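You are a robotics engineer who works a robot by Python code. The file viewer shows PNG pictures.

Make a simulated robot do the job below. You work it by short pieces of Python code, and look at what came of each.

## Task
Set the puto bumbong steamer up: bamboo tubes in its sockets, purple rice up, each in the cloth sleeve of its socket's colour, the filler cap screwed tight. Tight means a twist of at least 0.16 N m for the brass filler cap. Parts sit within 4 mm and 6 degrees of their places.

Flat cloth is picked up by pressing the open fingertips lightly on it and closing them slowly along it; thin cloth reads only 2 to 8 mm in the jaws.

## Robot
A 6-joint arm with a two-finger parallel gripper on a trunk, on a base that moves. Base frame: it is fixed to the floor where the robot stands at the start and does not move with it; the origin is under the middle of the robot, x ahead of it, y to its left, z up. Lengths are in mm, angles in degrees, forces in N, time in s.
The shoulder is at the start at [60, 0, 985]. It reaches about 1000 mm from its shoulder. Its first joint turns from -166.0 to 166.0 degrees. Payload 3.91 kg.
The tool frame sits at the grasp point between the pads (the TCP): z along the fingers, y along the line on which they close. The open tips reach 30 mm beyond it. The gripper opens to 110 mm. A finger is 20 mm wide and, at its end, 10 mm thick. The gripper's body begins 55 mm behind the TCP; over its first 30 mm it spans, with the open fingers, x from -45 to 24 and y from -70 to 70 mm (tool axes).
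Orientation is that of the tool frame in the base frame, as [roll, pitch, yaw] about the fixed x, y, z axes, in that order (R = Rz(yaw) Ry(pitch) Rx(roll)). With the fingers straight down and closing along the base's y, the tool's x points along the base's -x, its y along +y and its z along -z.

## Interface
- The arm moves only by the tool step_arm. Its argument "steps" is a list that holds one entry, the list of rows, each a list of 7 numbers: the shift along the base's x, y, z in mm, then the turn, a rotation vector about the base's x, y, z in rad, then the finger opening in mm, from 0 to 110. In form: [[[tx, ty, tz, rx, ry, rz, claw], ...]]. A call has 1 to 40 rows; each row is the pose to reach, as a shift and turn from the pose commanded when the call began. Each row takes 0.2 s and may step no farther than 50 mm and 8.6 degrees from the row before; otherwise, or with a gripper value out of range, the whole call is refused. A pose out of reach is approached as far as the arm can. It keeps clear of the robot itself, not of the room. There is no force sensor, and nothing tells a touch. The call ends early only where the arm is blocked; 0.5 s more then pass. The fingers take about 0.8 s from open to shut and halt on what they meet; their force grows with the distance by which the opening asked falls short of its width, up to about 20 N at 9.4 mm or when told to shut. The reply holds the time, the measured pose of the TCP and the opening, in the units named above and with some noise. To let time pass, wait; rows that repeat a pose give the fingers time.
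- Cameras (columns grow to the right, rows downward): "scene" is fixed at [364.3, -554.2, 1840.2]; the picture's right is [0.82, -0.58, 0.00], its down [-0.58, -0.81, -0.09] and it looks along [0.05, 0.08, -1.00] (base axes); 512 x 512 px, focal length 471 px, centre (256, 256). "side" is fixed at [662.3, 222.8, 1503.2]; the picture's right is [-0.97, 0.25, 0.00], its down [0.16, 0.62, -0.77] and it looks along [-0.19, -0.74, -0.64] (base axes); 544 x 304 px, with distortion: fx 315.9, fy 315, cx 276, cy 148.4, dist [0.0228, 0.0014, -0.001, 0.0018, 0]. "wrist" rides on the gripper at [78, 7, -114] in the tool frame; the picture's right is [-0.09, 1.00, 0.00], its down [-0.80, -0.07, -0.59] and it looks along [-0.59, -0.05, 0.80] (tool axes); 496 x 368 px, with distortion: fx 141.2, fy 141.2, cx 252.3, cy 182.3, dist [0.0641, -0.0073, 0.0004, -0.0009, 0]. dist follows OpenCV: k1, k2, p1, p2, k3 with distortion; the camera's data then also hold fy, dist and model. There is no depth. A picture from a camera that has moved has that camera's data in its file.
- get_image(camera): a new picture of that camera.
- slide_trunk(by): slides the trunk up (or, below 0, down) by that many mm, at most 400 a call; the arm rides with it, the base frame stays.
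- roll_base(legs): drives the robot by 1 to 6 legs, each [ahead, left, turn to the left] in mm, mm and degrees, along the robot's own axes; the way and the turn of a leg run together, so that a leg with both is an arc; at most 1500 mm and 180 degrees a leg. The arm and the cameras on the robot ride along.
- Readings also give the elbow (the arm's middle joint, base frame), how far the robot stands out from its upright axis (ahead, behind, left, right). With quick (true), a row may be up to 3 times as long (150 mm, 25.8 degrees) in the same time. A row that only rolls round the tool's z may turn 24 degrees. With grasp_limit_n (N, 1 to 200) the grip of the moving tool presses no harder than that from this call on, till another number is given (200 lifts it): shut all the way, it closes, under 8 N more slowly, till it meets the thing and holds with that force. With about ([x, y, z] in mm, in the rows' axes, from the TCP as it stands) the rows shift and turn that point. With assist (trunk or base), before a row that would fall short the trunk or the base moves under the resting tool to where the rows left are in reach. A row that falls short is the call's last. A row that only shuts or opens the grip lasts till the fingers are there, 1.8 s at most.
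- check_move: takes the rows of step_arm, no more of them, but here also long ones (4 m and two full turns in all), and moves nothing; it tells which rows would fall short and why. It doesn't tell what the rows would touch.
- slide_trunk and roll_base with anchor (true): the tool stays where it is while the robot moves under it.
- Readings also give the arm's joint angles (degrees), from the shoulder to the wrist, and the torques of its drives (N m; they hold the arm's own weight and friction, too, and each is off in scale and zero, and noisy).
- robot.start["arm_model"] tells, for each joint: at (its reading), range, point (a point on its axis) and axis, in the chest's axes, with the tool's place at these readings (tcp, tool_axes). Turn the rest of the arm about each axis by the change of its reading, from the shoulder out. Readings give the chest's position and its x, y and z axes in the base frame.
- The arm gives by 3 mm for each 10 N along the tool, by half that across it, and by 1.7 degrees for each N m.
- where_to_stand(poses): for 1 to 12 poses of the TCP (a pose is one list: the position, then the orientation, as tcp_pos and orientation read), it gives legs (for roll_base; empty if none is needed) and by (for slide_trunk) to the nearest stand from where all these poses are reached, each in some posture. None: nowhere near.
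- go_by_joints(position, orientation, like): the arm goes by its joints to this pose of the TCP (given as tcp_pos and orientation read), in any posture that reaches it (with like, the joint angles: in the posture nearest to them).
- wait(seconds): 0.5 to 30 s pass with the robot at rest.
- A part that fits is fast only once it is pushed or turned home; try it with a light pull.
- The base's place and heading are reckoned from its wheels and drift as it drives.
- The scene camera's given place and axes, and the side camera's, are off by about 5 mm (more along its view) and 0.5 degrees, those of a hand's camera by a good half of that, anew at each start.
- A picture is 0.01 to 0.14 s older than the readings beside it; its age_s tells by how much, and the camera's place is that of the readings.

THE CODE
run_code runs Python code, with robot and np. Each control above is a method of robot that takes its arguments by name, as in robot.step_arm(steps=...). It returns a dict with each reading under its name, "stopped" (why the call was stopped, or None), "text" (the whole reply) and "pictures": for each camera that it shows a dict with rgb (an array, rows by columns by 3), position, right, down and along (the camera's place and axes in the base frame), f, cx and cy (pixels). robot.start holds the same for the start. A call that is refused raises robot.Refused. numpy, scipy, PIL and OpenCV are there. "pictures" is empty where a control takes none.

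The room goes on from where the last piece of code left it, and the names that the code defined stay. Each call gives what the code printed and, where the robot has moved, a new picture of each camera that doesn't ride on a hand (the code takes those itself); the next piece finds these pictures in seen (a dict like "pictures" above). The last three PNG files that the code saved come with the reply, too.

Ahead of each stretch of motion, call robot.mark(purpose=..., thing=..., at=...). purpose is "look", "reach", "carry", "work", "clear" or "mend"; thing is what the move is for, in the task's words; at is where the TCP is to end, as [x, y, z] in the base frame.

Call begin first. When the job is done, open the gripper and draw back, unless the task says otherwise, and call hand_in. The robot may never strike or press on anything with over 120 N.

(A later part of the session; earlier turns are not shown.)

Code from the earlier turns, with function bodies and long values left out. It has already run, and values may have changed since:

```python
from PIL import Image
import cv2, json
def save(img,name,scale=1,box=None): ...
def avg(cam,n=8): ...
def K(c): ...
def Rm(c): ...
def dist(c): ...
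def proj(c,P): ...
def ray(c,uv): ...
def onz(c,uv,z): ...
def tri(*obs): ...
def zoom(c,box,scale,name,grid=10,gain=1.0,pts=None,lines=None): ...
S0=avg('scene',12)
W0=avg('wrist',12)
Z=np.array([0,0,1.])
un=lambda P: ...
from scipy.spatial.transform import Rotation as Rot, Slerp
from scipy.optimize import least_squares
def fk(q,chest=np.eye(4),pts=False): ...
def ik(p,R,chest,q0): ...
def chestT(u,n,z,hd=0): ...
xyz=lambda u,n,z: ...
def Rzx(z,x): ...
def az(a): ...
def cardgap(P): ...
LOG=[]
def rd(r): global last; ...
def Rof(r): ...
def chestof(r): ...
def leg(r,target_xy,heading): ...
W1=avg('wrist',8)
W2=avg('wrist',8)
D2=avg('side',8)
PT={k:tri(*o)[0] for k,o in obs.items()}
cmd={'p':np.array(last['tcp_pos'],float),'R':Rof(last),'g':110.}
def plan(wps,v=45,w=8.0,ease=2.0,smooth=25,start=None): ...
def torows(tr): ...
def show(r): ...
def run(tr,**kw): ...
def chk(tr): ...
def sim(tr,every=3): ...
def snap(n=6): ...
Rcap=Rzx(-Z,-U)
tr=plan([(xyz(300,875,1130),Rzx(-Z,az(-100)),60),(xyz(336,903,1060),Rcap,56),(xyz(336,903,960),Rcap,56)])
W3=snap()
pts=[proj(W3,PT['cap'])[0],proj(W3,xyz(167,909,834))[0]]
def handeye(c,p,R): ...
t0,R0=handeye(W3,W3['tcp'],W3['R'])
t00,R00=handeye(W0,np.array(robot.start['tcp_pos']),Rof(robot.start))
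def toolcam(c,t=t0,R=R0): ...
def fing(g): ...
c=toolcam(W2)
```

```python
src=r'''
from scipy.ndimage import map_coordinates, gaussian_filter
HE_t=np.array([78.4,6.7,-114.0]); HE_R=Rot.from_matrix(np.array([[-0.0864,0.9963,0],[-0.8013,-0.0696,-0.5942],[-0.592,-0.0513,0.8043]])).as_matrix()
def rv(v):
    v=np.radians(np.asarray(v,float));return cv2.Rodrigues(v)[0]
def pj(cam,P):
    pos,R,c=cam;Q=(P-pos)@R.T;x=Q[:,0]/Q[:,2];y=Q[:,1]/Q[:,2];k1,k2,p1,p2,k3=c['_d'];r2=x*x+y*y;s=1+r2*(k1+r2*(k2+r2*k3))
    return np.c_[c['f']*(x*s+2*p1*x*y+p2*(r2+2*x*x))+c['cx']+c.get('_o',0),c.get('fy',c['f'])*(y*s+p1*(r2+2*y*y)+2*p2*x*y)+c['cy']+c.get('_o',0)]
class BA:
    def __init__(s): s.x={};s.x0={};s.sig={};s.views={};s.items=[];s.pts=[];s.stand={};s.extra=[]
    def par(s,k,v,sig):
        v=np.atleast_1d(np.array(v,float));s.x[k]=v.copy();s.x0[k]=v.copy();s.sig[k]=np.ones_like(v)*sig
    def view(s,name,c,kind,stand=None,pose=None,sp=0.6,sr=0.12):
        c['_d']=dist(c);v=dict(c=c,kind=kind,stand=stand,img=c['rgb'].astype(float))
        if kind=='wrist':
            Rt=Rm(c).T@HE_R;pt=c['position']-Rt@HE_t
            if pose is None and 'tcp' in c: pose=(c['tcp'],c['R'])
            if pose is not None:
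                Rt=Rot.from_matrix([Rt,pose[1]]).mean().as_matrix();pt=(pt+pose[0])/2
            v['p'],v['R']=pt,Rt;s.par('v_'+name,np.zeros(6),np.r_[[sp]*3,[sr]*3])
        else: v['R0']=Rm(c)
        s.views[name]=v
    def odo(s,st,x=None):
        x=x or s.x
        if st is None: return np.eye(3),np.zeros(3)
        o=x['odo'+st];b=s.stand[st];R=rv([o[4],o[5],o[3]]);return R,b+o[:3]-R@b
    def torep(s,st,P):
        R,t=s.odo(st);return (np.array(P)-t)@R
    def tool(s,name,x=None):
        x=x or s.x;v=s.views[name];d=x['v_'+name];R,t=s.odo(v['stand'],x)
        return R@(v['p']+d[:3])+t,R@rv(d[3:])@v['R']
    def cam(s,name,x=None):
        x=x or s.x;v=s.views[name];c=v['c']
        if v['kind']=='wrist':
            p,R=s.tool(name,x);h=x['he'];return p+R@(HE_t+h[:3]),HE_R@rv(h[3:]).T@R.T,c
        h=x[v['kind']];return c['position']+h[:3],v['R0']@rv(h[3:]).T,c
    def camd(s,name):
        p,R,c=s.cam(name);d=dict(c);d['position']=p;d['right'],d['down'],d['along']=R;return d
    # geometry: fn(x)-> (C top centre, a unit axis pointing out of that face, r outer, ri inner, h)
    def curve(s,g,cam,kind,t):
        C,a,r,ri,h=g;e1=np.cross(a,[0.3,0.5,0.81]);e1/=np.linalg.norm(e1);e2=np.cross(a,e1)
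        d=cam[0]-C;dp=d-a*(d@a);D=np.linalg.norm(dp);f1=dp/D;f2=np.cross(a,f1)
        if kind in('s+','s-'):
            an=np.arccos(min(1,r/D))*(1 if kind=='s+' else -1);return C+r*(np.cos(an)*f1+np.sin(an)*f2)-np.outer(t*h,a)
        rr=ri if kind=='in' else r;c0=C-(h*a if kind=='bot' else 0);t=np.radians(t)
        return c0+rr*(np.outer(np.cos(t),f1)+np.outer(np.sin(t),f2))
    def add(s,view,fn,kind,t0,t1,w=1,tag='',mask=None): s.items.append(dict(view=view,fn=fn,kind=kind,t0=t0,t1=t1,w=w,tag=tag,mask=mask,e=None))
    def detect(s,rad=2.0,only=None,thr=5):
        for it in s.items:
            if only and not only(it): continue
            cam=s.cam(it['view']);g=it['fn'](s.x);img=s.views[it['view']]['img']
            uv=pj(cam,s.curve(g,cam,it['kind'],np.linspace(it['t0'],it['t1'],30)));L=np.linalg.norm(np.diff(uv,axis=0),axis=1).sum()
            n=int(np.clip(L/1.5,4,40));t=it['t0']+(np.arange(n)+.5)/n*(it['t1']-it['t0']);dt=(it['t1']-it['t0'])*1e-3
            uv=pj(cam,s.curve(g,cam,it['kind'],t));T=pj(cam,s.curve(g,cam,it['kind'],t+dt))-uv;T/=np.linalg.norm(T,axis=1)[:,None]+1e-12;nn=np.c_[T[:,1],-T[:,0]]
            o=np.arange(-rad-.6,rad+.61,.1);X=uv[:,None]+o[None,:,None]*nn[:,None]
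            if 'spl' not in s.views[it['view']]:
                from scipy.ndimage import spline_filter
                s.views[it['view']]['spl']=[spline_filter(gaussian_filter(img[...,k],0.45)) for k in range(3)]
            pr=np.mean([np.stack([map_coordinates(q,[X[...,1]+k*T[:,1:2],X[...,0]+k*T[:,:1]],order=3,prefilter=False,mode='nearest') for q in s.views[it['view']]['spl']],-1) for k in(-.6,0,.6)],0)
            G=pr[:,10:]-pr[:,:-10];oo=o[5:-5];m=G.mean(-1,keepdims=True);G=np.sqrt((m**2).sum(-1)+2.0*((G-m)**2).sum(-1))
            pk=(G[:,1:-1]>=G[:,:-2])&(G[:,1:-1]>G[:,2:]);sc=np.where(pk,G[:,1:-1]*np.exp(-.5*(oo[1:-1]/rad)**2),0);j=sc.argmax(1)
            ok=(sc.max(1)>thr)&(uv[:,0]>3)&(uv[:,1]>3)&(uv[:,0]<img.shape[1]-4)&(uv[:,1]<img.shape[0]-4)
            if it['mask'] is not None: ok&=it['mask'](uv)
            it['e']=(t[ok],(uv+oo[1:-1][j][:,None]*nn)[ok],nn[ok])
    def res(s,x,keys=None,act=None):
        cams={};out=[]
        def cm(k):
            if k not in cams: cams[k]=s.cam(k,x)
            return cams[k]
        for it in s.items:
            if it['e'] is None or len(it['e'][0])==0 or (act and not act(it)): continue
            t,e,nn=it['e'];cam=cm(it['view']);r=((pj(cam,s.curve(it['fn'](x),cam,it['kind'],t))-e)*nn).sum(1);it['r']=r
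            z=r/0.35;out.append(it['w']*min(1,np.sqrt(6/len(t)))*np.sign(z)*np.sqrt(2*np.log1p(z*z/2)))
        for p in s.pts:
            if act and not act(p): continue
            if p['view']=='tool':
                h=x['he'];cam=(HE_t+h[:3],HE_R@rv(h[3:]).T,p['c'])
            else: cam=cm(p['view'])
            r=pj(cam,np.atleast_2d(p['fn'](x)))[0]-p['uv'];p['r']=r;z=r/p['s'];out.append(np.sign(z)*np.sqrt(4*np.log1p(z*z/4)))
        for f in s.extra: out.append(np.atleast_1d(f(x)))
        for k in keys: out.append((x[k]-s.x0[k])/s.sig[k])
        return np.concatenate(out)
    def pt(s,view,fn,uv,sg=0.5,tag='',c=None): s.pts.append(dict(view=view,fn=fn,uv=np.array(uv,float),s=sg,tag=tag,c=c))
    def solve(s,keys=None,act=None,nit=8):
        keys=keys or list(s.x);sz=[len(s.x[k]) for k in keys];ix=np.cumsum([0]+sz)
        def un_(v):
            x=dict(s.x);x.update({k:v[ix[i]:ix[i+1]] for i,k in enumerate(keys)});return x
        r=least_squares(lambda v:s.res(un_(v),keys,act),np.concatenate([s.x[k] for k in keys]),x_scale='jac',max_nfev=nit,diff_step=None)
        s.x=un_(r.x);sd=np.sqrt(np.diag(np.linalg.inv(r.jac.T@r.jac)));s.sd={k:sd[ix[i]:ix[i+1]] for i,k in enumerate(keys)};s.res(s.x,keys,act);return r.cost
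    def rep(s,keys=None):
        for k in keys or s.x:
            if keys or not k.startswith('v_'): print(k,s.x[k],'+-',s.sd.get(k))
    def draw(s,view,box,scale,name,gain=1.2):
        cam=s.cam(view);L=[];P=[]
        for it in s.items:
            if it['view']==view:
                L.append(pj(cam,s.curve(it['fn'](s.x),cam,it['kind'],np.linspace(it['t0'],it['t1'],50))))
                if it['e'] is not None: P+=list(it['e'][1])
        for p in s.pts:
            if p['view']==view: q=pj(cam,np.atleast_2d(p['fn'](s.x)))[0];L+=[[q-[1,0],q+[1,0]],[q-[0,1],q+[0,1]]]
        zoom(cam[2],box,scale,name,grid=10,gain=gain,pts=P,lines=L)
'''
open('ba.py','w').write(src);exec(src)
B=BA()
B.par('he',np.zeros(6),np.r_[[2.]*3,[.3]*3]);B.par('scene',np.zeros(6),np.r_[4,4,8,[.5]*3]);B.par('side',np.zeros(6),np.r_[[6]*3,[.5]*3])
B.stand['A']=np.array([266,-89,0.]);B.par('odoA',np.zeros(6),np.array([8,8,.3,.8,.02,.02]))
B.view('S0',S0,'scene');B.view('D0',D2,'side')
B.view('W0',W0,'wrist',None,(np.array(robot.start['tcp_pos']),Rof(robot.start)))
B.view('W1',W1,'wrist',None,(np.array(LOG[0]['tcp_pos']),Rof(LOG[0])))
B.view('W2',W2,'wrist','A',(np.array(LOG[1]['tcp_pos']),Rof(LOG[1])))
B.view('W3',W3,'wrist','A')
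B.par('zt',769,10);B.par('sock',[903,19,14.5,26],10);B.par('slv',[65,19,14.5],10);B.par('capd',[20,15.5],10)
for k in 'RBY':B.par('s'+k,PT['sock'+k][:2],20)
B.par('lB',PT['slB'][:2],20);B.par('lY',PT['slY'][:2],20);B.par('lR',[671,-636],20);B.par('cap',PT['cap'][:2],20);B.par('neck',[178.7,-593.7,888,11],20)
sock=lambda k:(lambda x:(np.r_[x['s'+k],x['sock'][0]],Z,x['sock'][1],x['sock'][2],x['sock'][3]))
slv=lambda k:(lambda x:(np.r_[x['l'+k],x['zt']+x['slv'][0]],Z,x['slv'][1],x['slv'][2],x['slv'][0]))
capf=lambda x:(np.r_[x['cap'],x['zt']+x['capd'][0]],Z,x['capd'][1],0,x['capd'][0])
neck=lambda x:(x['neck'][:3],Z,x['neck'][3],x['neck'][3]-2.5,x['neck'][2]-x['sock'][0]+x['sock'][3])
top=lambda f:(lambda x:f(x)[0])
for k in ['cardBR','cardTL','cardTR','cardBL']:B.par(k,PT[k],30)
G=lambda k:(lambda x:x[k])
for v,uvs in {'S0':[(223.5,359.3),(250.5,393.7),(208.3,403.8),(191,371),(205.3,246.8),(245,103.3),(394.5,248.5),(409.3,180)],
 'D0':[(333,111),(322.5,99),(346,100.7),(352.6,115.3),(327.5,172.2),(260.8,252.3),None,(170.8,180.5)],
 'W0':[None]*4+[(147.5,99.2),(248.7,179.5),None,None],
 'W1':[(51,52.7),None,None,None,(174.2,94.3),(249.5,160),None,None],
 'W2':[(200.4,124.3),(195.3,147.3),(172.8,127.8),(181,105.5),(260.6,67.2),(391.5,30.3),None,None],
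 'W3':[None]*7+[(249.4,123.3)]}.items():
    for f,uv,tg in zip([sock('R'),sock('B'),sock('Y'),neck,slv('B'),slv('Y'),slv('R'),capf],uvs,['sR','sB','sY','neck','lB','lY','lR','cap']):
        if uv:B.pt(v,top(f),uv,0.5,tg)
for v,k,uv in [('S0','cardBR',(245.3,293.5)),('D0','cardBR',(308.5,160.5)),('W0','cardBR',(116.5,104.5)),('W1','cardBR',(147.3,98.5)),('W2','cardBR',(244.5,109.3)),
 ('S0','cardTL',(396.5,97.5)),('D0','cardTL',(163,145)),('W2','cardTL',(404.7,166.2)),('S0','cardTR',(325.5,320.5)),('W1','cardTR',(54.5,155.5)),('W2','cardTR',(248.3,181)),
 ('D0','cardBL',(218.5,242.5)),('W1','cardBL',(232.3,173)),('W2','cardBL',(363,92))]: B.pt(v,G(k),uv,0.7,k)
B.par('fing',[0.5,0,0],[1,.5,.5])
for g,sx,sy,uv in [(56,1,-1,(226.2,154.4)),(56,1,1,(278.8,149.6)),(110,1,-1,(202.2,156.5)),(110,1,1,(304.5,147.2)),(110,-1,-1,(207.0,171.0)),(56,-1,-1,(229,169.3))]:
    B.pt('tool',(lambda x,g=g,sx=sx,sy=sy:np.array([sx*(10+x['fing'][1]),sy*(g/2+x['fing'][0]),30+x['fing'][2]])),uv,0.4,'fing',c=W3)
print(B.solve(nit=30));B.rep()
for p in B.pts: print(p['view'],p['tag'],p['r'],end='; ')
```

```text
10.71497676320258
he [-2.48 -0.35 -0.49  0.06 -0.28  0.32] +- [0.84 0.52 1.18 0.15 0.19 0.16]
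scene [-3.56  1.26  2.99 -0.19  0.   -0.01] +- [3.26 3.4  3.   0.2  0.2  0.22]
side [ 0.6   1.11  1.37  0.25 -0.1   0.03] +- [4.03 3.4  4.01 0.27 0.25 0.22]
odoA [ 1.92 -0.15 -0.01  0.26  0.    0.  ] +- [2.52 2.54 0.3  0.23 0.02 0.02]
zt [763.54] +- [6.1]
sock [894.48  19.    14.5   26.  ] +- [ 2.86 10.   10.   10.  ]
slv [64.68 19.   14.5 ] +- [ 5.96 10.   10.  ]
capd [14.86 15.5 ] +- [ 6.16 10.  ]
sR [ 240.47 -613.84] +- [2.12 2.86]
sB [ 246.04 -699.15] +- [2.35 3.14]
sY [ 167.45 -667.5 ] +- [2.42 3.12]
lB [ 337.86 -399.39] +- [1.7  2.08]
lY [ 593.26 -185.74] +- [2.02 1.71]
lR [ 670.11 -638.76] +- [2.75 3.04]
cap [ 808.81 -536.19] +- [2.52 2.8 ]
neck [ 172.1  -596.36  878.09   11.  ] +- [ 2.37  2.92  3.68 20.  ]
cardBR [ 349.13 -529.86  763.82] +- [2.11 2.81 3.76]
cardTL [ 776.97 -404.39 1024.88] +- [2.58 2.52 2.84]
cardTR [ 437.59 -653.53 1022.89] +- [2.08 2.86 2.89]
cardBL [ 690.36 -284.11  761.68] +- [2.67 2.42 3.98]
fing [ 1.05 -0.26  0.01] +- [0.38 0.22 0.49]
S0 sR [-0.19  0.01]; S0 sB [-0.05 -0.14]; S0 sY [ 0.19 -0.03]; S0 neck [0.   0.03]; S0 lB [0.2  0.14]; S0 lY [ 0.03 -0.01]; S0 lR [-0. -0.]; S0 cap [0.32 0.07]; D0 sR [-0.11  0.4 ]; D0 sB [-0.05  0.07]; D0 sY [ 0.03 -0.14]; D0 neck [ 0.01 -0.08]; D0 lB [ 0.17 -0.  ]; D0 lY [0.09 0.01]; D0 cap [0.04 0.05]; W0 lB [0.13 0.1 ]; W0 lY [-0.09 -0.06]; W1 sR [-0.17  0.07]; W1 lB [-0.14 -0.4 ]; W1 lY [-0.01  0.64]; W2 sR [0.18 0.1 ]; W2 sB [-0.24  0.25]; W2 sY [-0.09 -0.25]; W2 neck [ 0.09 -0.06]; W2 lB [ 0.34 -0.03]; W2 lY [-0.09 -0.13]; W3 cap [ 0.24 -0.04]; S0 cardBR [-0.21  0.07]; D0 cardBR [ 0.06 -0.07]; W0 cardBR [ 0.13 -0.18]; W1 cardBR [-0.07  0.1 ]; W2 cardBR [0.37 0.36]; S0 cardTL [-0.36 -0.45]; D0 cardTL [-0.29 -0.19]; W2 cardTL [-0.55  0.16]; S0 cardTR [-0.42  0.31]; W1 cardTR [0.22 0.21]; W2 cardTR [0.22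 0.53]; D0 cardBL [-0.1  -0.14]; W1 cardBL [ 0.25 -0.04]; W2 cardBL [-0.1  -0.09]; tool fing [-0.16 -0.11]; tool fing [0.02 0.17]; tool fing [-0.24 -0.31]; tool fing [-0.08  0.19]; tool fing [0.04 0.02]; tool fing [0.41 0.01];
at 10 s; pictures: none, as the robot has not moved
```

```python
def addcyl(v,f,tag,inner=True,bot=True,sil=True,topr=(85,275),w=1,mask=None,silr=(0.1,0.9)):
    if topr:B.add(v,f,'top',*topr,w=w,tag=tag,mask=mask)
    if inner:B.add(v,f,'in',0,360,w=w,tag=tag,mask=mask)
    if bot:B.add(v,f,'bot',-75,75,w=w,tag=tag,mask=mask)
    if sil:B.add(v,f,'s+',*silr,w=w,tag=tag,mask=mask);B.add(v,f,'s-',*silr,w=w,tag=tag,mask=mask)
for k in 'RBY':
    addcyl('S0',sock(k),'s'+k,sil=False);addcyl('D0',sock(k),'s'+k);addcyl('W2',sock(k),'s'+k,sil=False)
addcyl('W1',sock('R'),'sR')
for v in ['S0','D0','W0','W1','W2']:
    addcyl(v,slv('Y'),'lY')
    addcyl(v,slv('B'),'lB',sil=v not in('S0','W2'),bot=v!='W2',topr=(0,360) if v=='W2' else (85,275))
addcyl('S0',slv('R'),'lR')
B.x['capd'][0]=18
for v in ['S0','D0','W3']: addcyl(v,capf,'cap',inner=False,sil=v=='D0')
import time;t=time.time()
for rad in (2,1.3,1.0):
    B.detect(rad);print(B.solve(nit=6),time.time()-t)
B.rep()
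B.draw('D0',(300,88,370,200),8,'a.png');B.draw('W2',(155,50,280,160),8,'b.png');B.draw('W3',(230,100,275,145),16,'c.png')
```

```text
250.5053932110068 25.561281204223633
188.36785612436697 42.1666738986969
158.84519595009203 59.32871675491333
he [-2.9  -0.12 -0.8   0.15 -0.1   0.31] +- [0.73 0.42 1.13 0.11 0.14 0.14]
scene [-5.56  1.25  5.1  -0.28 -0.09  0.03] +- [2.59 2.67 2.25 0.13 0.14 0.16]
side [ 1.78  1.58 -4.06 -0.07  0.11  0.05] +- [2.31 1.93 2.46 0.14 0.11 0.16]
odoA [ 1.77 -1.81  0.03  0.34 -0.    0.  ] +- [1.79 1.82 0.29 0.15 0.02 0.02]
zt [760.01] +- [2.12]
sock [895.75  18.66  14.69  28.26] +- [1.89 0.12 0.15 0.45]
slv [66.97 20.59 14.78] +- [0.59 0.1  0.13]
capd [17.63 16.01] +- [1.12 0.22]
sR [ 240.3  -615.99] +- [1.75 1.82]
sB [ 245.9  -701.24] +- [1.91 2.03]
sY [ 166.89 -669.31] +- [1.94 2.03]
lB [ 337.07 -401.07] +- [1.37 1.26]
lY [ 593.13 -186.9 ] +- [1.33 1.03]
lR [ 671.   -641.23] +- [1.98 1.88]
cap [ 808.49 -537.57] +- [1.99 1.82]
neck [ 171.79 -597.85  879.78   11.  ] +- [ 2.02  2.05  2.93 20.  ]
cardBR [ 348.33 -531.24  764.58] +- [1.85 2.06 3.23]
cardTL [ 777.19 -404.81 1024.05] +- [2.18 1.87 2.37]
cardTR [ 437.46 -655.06 1022.31] +- [1.91 2.23 2.51]
cardBL [ 688.6  -284.73  762.76] +- [2.16 1.82 3.35]
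fing [ 1.08 -0.25 -0.01] +- [0.37 0.22 0.49]
at 10 s; pictures: a.png, b.png, c.png
```

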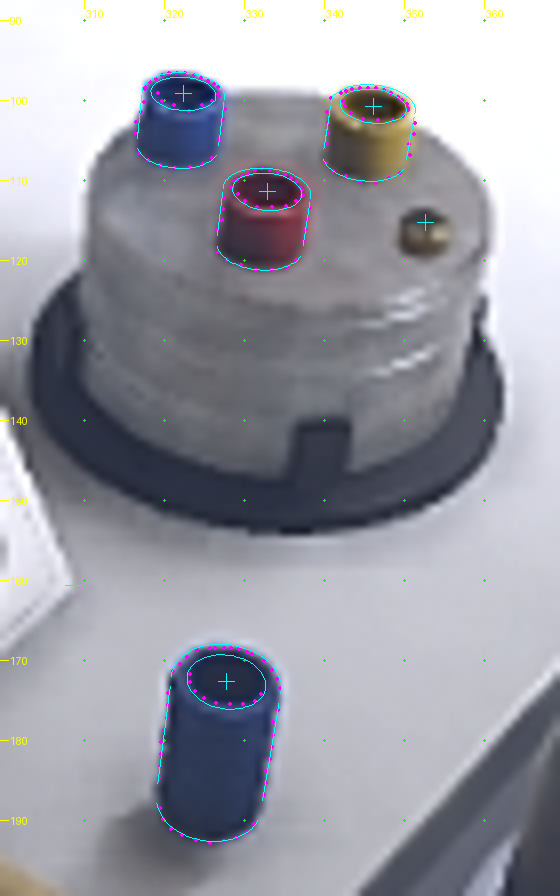

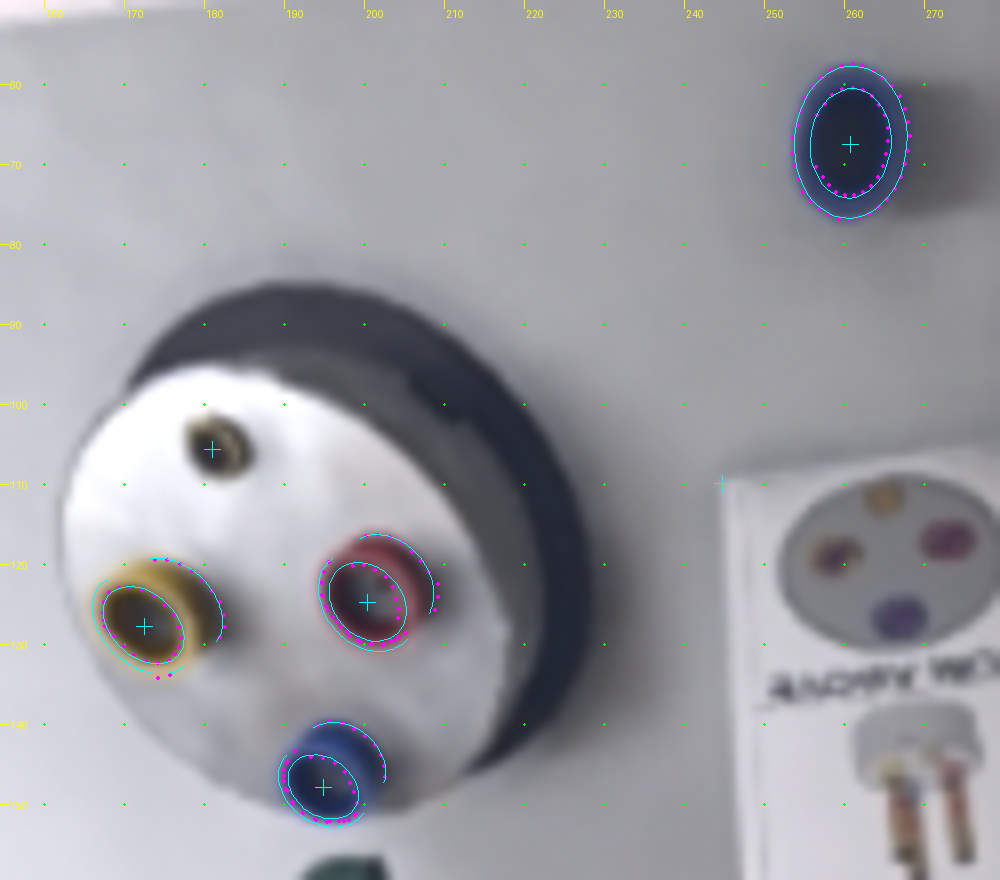

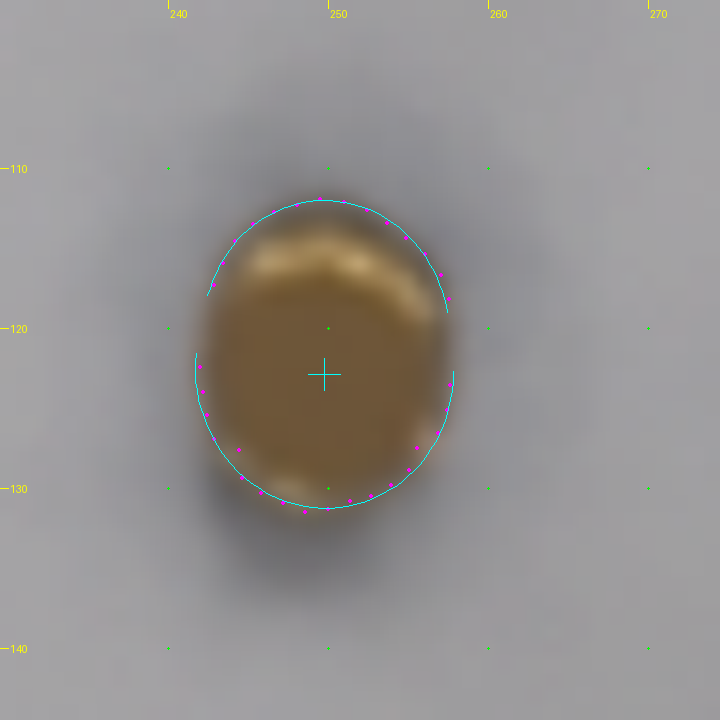

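```python
pc=B.torep('A',capf(B.x)[0]);print(pc,un(pc))
off=np.array([-0.3,-1.5,0.3])   # reading minus command so far
tgt=np.r_[pc[:2],835]-off
tr=plan([(tgt,Rcap,52)],v=40);sim(tr,10)
r=run(tr);W4=snap()
B.view('W4',W4,'wrist','A');addcyl('W4',capf,'cap',inner=False,sil=True)
B.detect(2.5,only=lambda it:it['view']=='W4')
B.draw('W4',(215,110,290,185),12,'a.png')
zoom(seen['side'] if False else robot.get_image(camera='side')['pictures']['side'],(90,20,260,210),5,'b.png',gain=1.6)
```

```text
[ 804.07 -538.94  777.61] [331.71 909.37 777.61]
0 [336. 903. 952.] q [-23.  60.   0.  60.   0.  60. -68.] e 0.0 card 175 wrist [ 336.  903. 1157.]
5 [333. 908. 835.] q [-23.  72.   0.  57.   0.  51. -69.] e 0.0 card 98 wrist [ 333.  908. 1040.]
max joint step 3.098019843546467
t 11.2 stopped None tcp [ 803.8 -540.3  834.1] un [330.68 910.31 834.1 ] err [-0.57 -2.86 -0.6 ] rot err [-0.   -0.   -0.13] grip 52.8
  q [-22.9, 71.7, 0.0, 57.4, -0.1, 50.7, -68.7] tau [0.13, -39.78, -0.06, -4.02, -0.6, -0.1, -0.04] trunk [-539.0, 1.0]
at 12 s; pictures: scene, side, a.png, b.png
```

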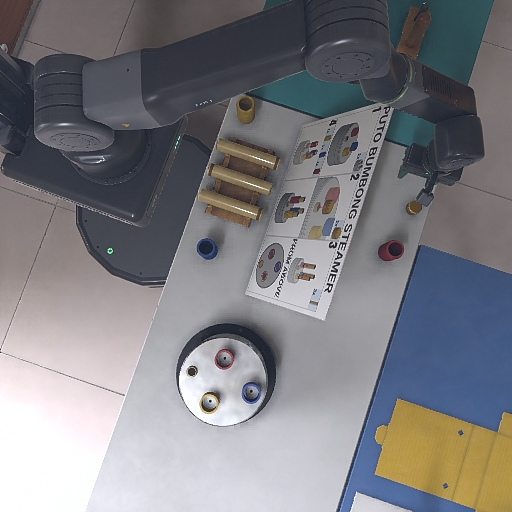

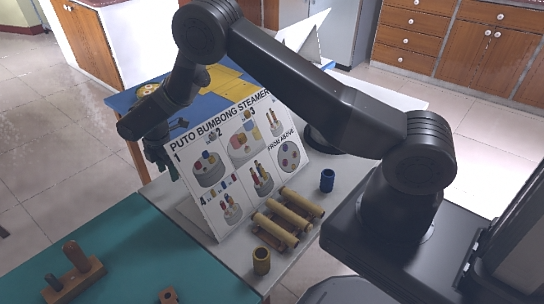

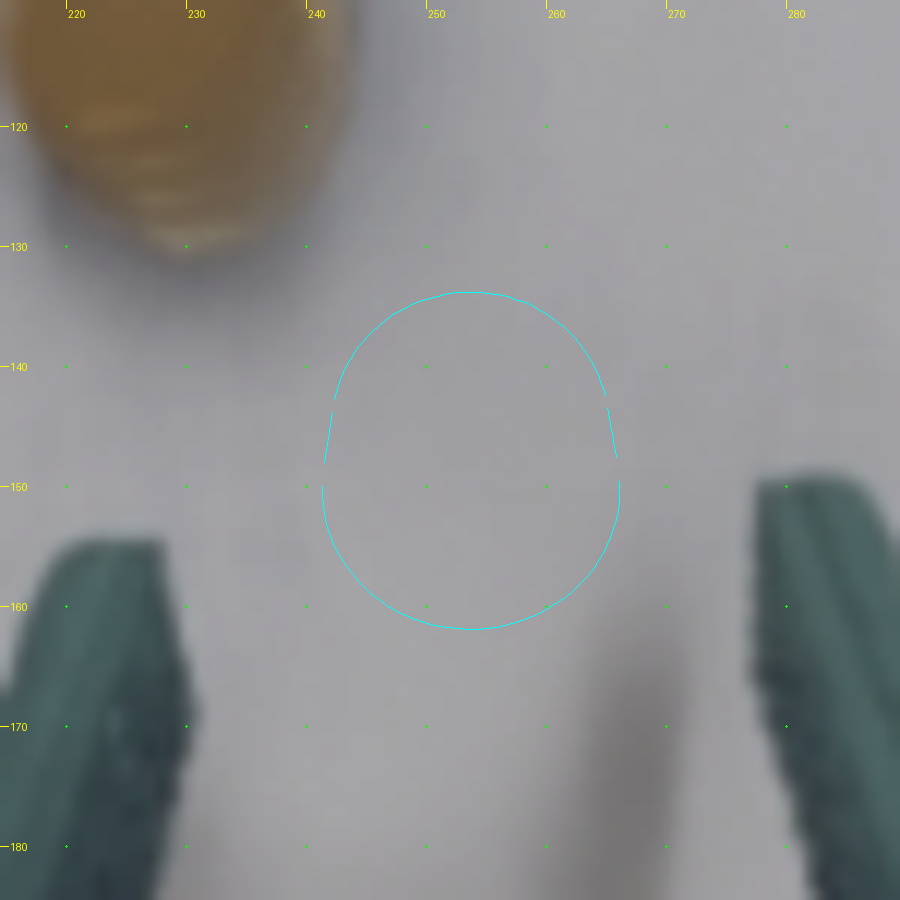

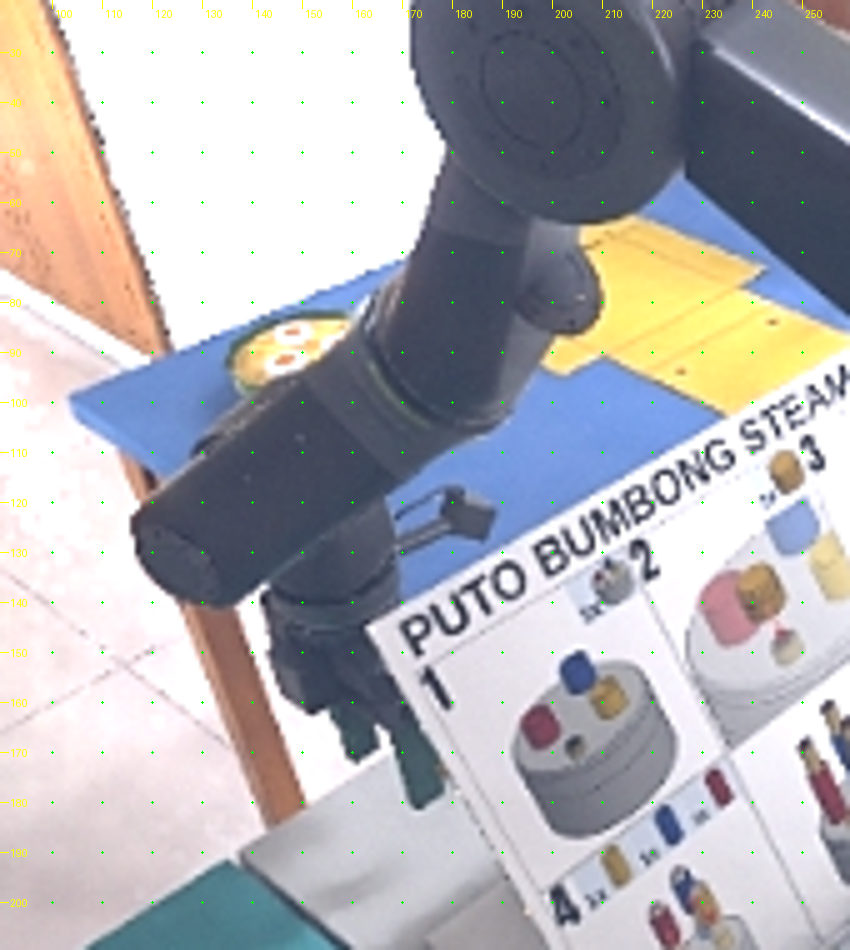

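```python
S4=avg('scene',8);D4=avg('side',8);W4b=snap()
zoom(W4b,(0,0,496,260),2.4,'a.png',grid=20,gain=1.2)
zoom(S4,(365,130,455,275),7,'b.png',gain=1.3)
d=np.abs(S4['rgb'].astype(float)/S4['rgb'][400:500,100:170].mean()-S0['rgb'].astype(float)/S0['rgb'][400:500,100:170].mean()).sum(-1)
Image.fromarray(np.clip(d*400,0,255).astype(np.uint8)).resize((1024,1024)).save('c.png')
print(np.abs(W4b['rgb'].astype(float)-W4['rgb']).max())
```

```text
72.0
at 12 s; pictures: a.png, b.png, c.png
```

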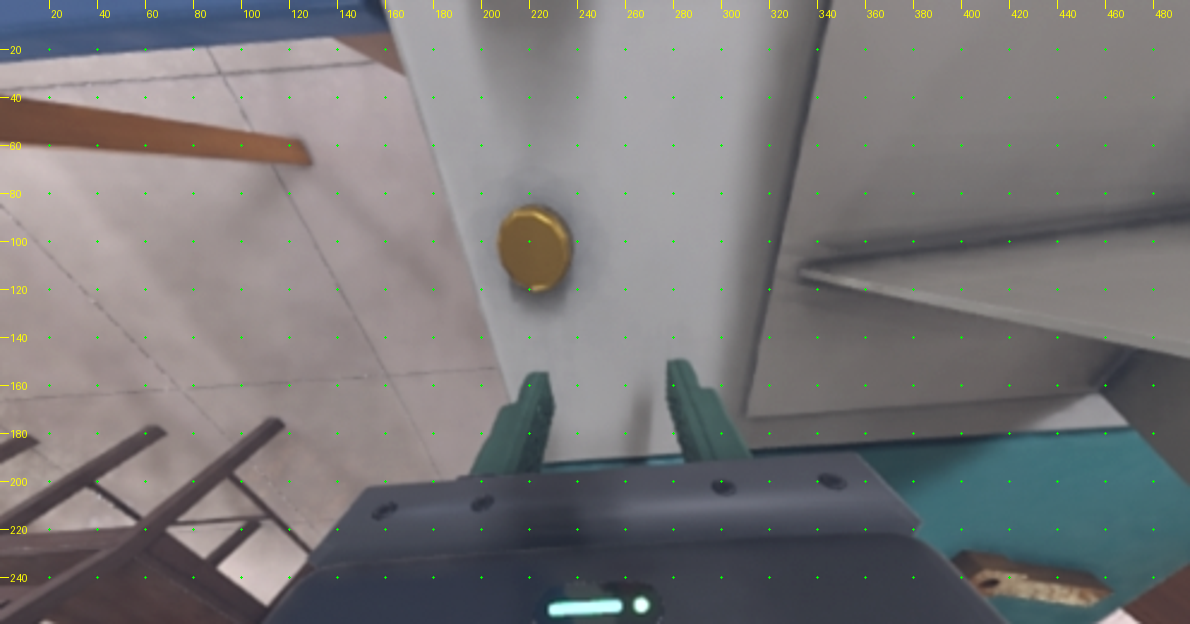

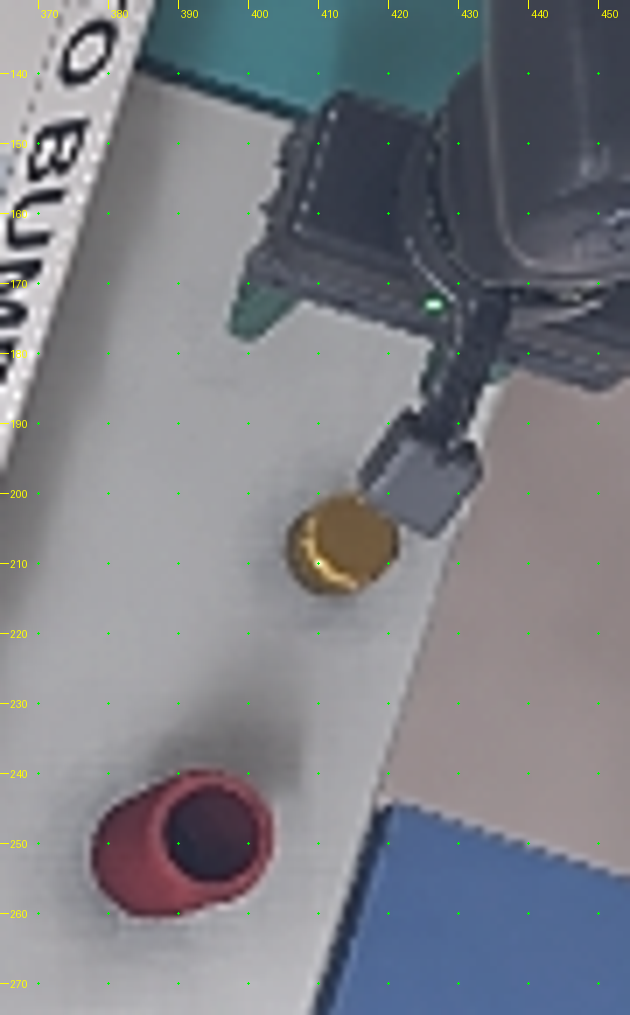

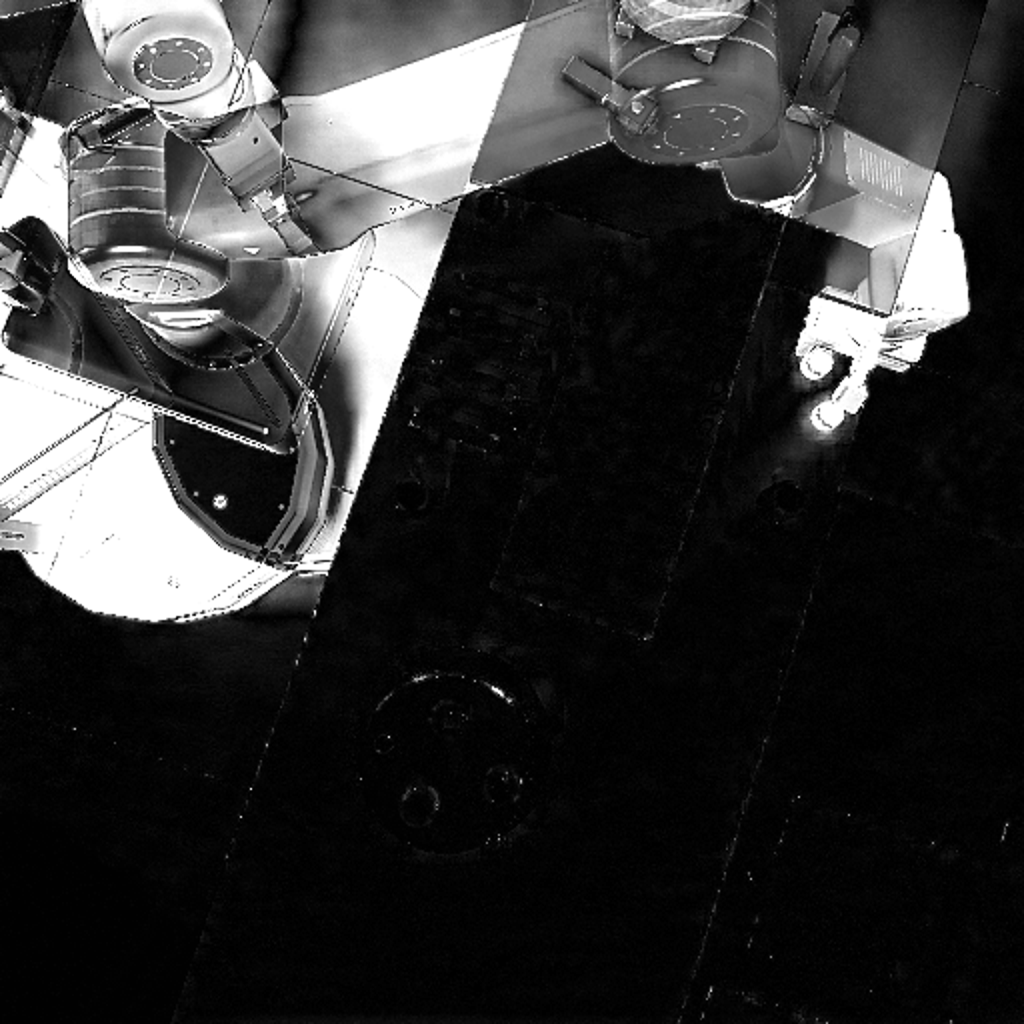

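```python
class Track(dict):
    def __getitem__(s,k): s.used.add(k);return dict.__getitem__(s,k)
def blocks(s,act):
    bl=[]
    for it in s.items:
        if it['e'] is None or len(it['e'][0])==0 or (act and not act(it)): continue
        def f(x,cam,it=it):
            t,e,nn=it['e'];r=((pj(cam,s.curve(it['fn'](x),cam,it['kind'],t))-e)*nn).sum(1);it['r']=r
            z=r/0.35;return it['w']*min(1,np.sqrt(6/len(t)))*np.sign(z)*np.sqrt(2*np.log1p(z*z/2))
        bl.append((it['view'],f))
    for p in s.pts:
        if act and not act(p): continue
        def f(x,cam,p=p):
            if p['view']=='tool':
                h=x['he'];cam=(HE_t+h[:3],HE_R@rv(h[3:]).T,p['c'])
            r=pj(cam,np.atleast_2d(p['fn'](x)))[0]-p['uv'];p['r']=r;z=r/p['s'];return np.sign(z)*np.sqrt(4*np.log1p(z*z/4))
        bl.append((None if p['view']=='tool' else p['view'],f))
    for g in s.extra: bl.append((None,lambda x,cam,g=g:np.atleast_1d(g(x))))
    return bl
def solve(s,keys=None,act=None,nit=6):
    keys=keys or list(s.x);sz=[len(s.x[k]) for k in keys];ix=np.cumsum([0]+sz);bl=blocks(s,act)
    cdep={};dep=[]
    for v,f in bl:
        if v and v not in cdep: x=Track(s.x);x.used=set();s.cam(v,x);cdep[v]=x.used
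        x=Track(s.x);x.used=set();f(x,s.cam(v) if v else None);dep.append(x.used|(cdep[v] if v else set()))
    keep=[i for i,d in enumerate(dep) if d&set(keys)];bl=[bl[i] for i in keep];dep=[dep[i] for i in keep]
    sg=np.concatenate([s.sig[k] for k in keys]);v0=np.concatenate([s.x0[k] for k in keys])
    def mk(v):
        x=dict(s.x);x.update({k:v[ix[i]:ix[i+1]].copy() for i,k in enumerate(keys)});return x
    def ev(v):
        x=mk(v);cams={k:s.cam(k,x) for k in cdep};rs=[f(x,cams.get(w)) for w,f in bl];r=np.concatenate(rs);return x,cams,rs,r,.5*(r@r+(((v-v0)/sg)**2).sum())
    v=np.concatenate([s.x[k] for k in keys]);x,cams,rs,r,c=ev(v)
    for it in range(nit):
        o=np.cumsum([0]+[len(a) for a in rs]);J=np.zeros((len(r),len(v)))
        for i,k in enumerate(keys):
            ids=[b for b,d in enumerate(dep) if k in d]
            for j in range(sz[i] if ids else 0):
                y=dict(x);y[k]=x[k].copy();y[k][j]+=1e-4;c2={w:(s.cam(w,y) if k in d else cams[w]) for w,d in cdep.items()}
                for b in ids: J[o[b]:o[b+1],ix[i]+j]=(bl[b][1](y,c2.get(bl[b][0]))-rs[b])/1e-4
        H=J.T@J+np.diag(1/sg**2);d=-np.linalg.solve(H,J.T@r+(v-v0)/sg**2);done=True
        for a in (1,.5,.25,.1):
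            e=ev(v+a*d)
            if e[4]<c: done=c-e[4]<.02;v=v+a*d;x,cams,rs,r,c=e;break
        if done:break
    ev(v);s.x=x;s.cov=np.linalg.inv(H);sd=np.sqrt(np.diag(s.cov));s.sd={**getattr(s,'sd',{}),**{k:sd[ix[i]:ix[i+1]] for i,k in enumerate(keys)}};return round(c,1)
BA.solve=solve
B.items=[i for i in B.items if i['view']!='W4']
B.view('W4',W4b,'wrist','A');B.view('S4',S4,'scene')
p1=onz(B.camd('W4'),(222,104),777.6);p2=onz(B.camd('S4'),(414.8,206.2),777.6);print(p1,p2)
B.par('cap2',p1[:2],20)
capf2=lambda x:(np.r_[x['cap2'],x['zt']+x['capd'][0]],Z,x['capd'][1],0,x['capd'][0])
addcyl('W4',capf2,'cap2',inner=False,sil=False);addcyl('S4',capf2,'cap2',inner=False,sil=False,mask=lambda uv:~((uv[:,0]>415)&(uv[:,1]<205)))
B.pt('tool',lambda x:np.array([10+x['fing'][1],-(26+x['fing'][0]),30+x['fing'][2]]),(228.1,154.5),.4,'fing',c=W3)
B.pt('tool',lambda x:np.array([10+x['fing'][1],(26+x['fing'][0]),30+x['fing'][2]]),(277.3,149.4),.4,'fing',c=W3)
t=time.time()
for rad in (2,1.2):
    B.detect(rad,only=lambda it:it['tag']=='cap2');print(B.solve(),time.time()-t)
B.rep(['he','odoA','zt','capd','cap2','fing','v_W4'])
B.draw('W4',(195,75,250,130),16,'a.png')
p,R=B.tool('W4');pc=capf2(B.x)[0];print('cap top rel. to tool',pc-p,un(pc))
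```

```text
[ 781.17 -593.43  777.6 ] [ 782.95 -593.31  777.6 ]
164.6 2.1849923133850098
164.7 2.9782164096832275
he [-2.91 -0.27 -1.    0.13 -0.06  0.31] +- [0.68 0.39 1.08 0.1  0.13 0.13]
odoA [ 1.86 -2.25  0.03  0.34 -0.    0.  ] +- [1.73 1.73 0.29 0.15 0.02 0.02]
zt [759.78] +- [1.87]
capd [17.84 15.89] +- [1.03 0.19]
cap2 [ 781.54 -593.9 ] +- [1.89 1.74]
fing [ 1.15 -0.25  0.  ] +- [0.32 0.21 0.49]
v_W4 [ 0.15 -0.28  0.13 -0.02 -0.    0.01] +- [0.51 0.51 0.57 0.12 0.12 0.12]
cap top rel. to tool [-27.2  -54.4  -56.57] [281.1  940.48 777.62]
at 12 s; pictures: a.png
```

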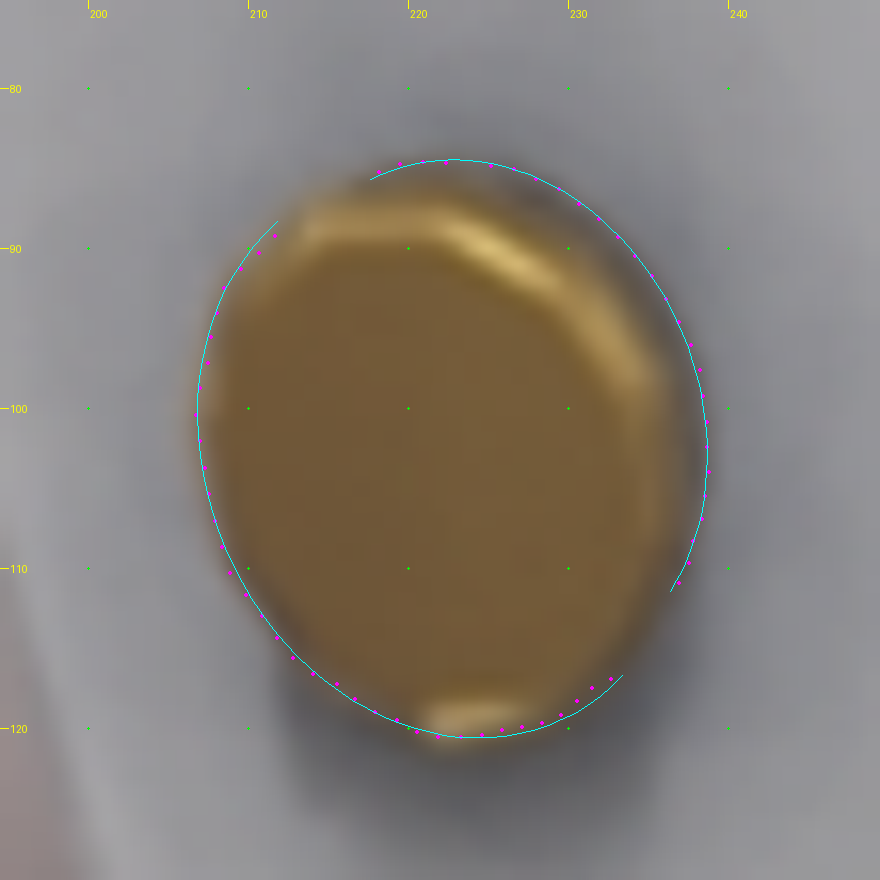

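```python
def todelta(view,P):
    """command that brings the TCP to true-frame point P, judged from the view taken at rest"""
    p,R=B.tool(view);Ro,t=B.odo(B.views[view]['stand']);return B.views[view]['c']['cmdp']+Ro.T@(np.array(P)-p)
tgt=todelta('W4',np.r_[pc[:2],B.x['zt'][0]+37.5]);print(tgt,un(tgt))
robot.mark(purpose='reach',thing='filler cap',at=[float(a) for a in tgt])
tr=plan([(tgt+[0,0,30],Rcap,52),(tgt,Rcap,52)],v=25,smooth=14);sim(tr,1)
r=run(tr);W5=snap()
B.view('W5',W5,'wrist','A');addcyl('W5',capf2,'cap2',inner=False,sil=True)
B.detect(2.,only=lambda it:it['view']=='W5')
B.draw('W5',(215,125,290,200),12,'a.png')
```

```text
[ 776.86 -591.68  797.79] [278.63 935.92 797.79]
0 [328. 911. 834.] q [-23.  72.   0.  57.   0.  51. -69.] e 0.0 card 99 wrist [ 328.  911. 1039.]
1 [314. 918. 832.] q [-21.  72.   0.  56.   0.  51. -71.] e 0.0 card 102 wrist [ 314.  918. 1037.]
2 [294. 928. 830.] q [-19.  73.   0.  55.   0.  52. -73.] e 0.0 card 107 wrist [ 294.  928. 1035.]
3 [279. 936. 819.] q [-18.  75.   0.  53.   0.  52. -74.] e 0.0 card 105 wrist [ 279.  936. 1024.]
4 [279. 936. 803.] q [-18.  76.   0.  53.   0.  51. -74.] e 0.0 card 95 wrist [ 279.  936. 1008.]
5 [279. 936. 798.] q [-18.  77.   0.  52.   0.  51. -74.] e 0.0 card 92 wrist [ 279.  936. 1003.]
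max joint step 1.8920435465604015
t 13.7 stopped None tcp [ 777.8 -592.9  795.9] un [278.67 937.47 795.9 ] err [ 0.94 -1.22 -1.89] rot err [-0.12  0.16 -0.23] grip 52.8
  q [-17.6, 77.0, 0.0, 52.2, -0.1, 50.5, -73.9] tau [-0.02, -41.4, 0.38, -4.29, -0.58, -0.08, 0.04] trunk [-539.0, 1.0]
at 14 s; pictures: scene, side, a.png
```

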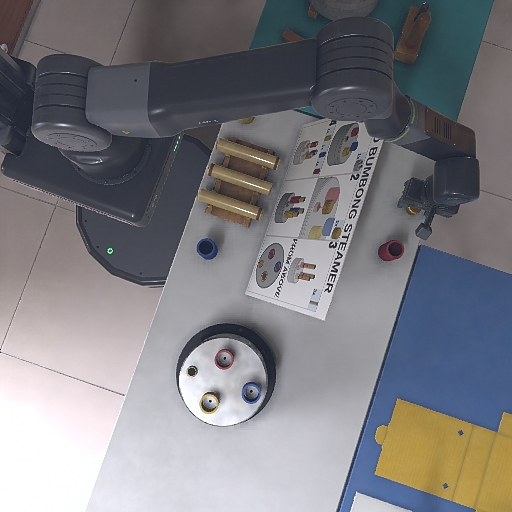

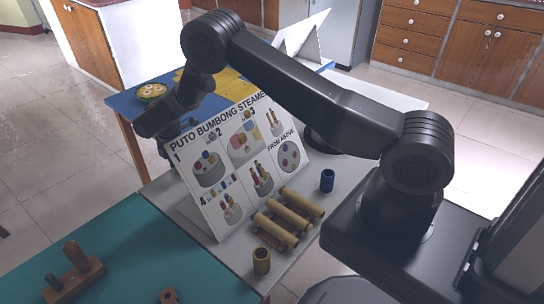

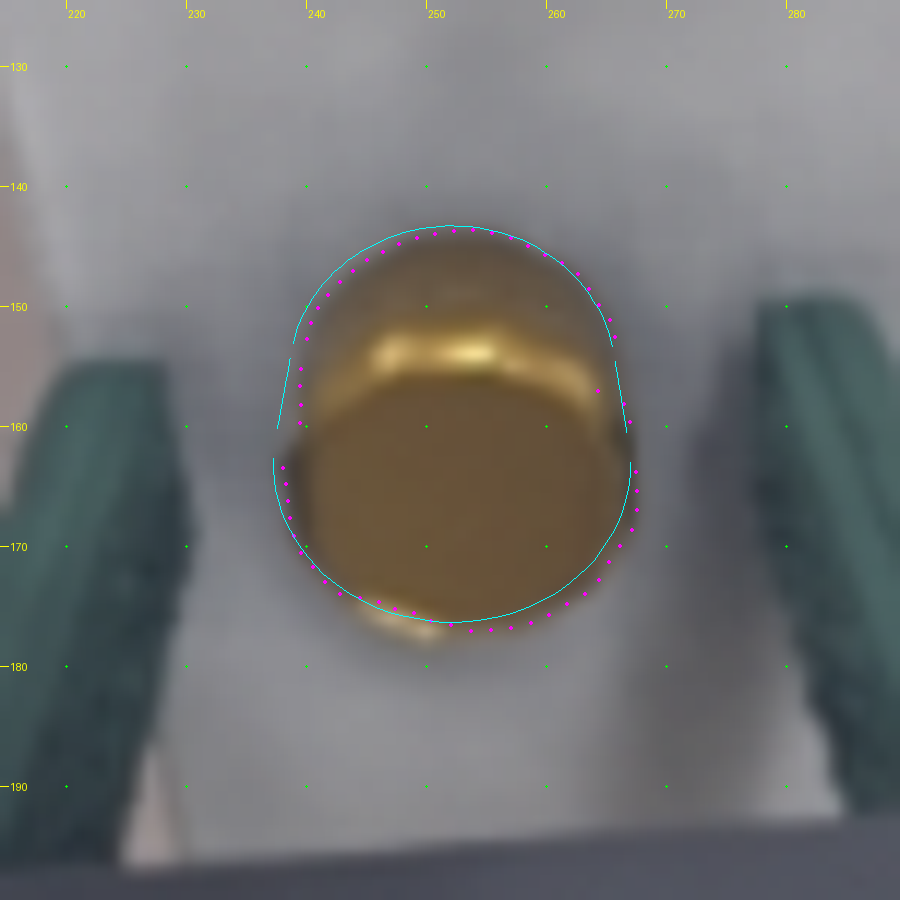

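```python
for rad in (1.5,1.2):
    B.detect(rad,only=lambda it:it['view']=='W5');print(B.solve())
B.rep(['he','odoA','zt','capd','cap2','fing','v_W4','v_W5'])
p,R=B.tool('W5');pc=capf2(B.x)[0];print('cap top in tool',R.T@(pc-p),'tool',p,'up in tool',R.T@Z)
print(W5['position'],W5['tcp']+W5['R']@HE_t)
```

```text
169.1
172.2
he [-2.76 -0.34 -1.01  0.11 -0.11  0.3 ] +- [0.67 0.38 1.08 0.1  0.12 0.13]
odoA [ 1.97 -1.74  0.02  0.32 -0.    0.  ] +- [1.72 1.63 0.29 0.15 0.02 0.02]
zt [760.49] +- [1.61]
capd [19.24 15.61] +- [0.74 0.15]
cap2 [ 781.12 -593.17] +- [1.8  1.57]
fing [ 1.17 -0.24  0.  ] +- [0.32 0.21 0.49]
v_W4 [ 0.16 -0.08  0.07 -0.01 -0.01  0.01] +- [0.43 0.44 0.56 0.12 0.12 0.12]
v_W5 [ 0.02 -0.42  0.06 -0.   -0.    0.  ] +- [0.44 0.45 0.55 0.12 0.12 0.12]
cap top in tool [ 1.34  0.05 16.16] tool [ 782.24 -592.38  795.89] up in tool [ 0. -0. -1.]
[ 709.4 -633.5  909.7] [ 710.69 -633.21  910.17]
at 14 s; pictures: none, as the robot has not moved
```

```python
tgt=cmd['p']+cmd['R']@np.array([1.2,0,0.3])
r=run([(tgt,Rcap,40.),(tgt,Rcap,0.)])
W6=snap()
zoom(W6,(215,125,290,200),12,'a.png',grid=5,gain=1.2)
```

```text
t 14.8 stopped None tcp [ 776.5 -594.   796.9] un [276.97 937.59 796.9 ] err [ 0.61 -1.62 -0.59] rot err [-0.18  0.24 -0.23] grip 30.4
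  q [-17.6, 77.0, 0.0, 52.2, -0.3, 50.7, -73.8] tau [-1.11, -38.93, 0.23, -4.01, -0.21, 0.11, -0.07] trunk [-539.0, 1.0]
at 15 s; pictures: scene, side, a.png
```

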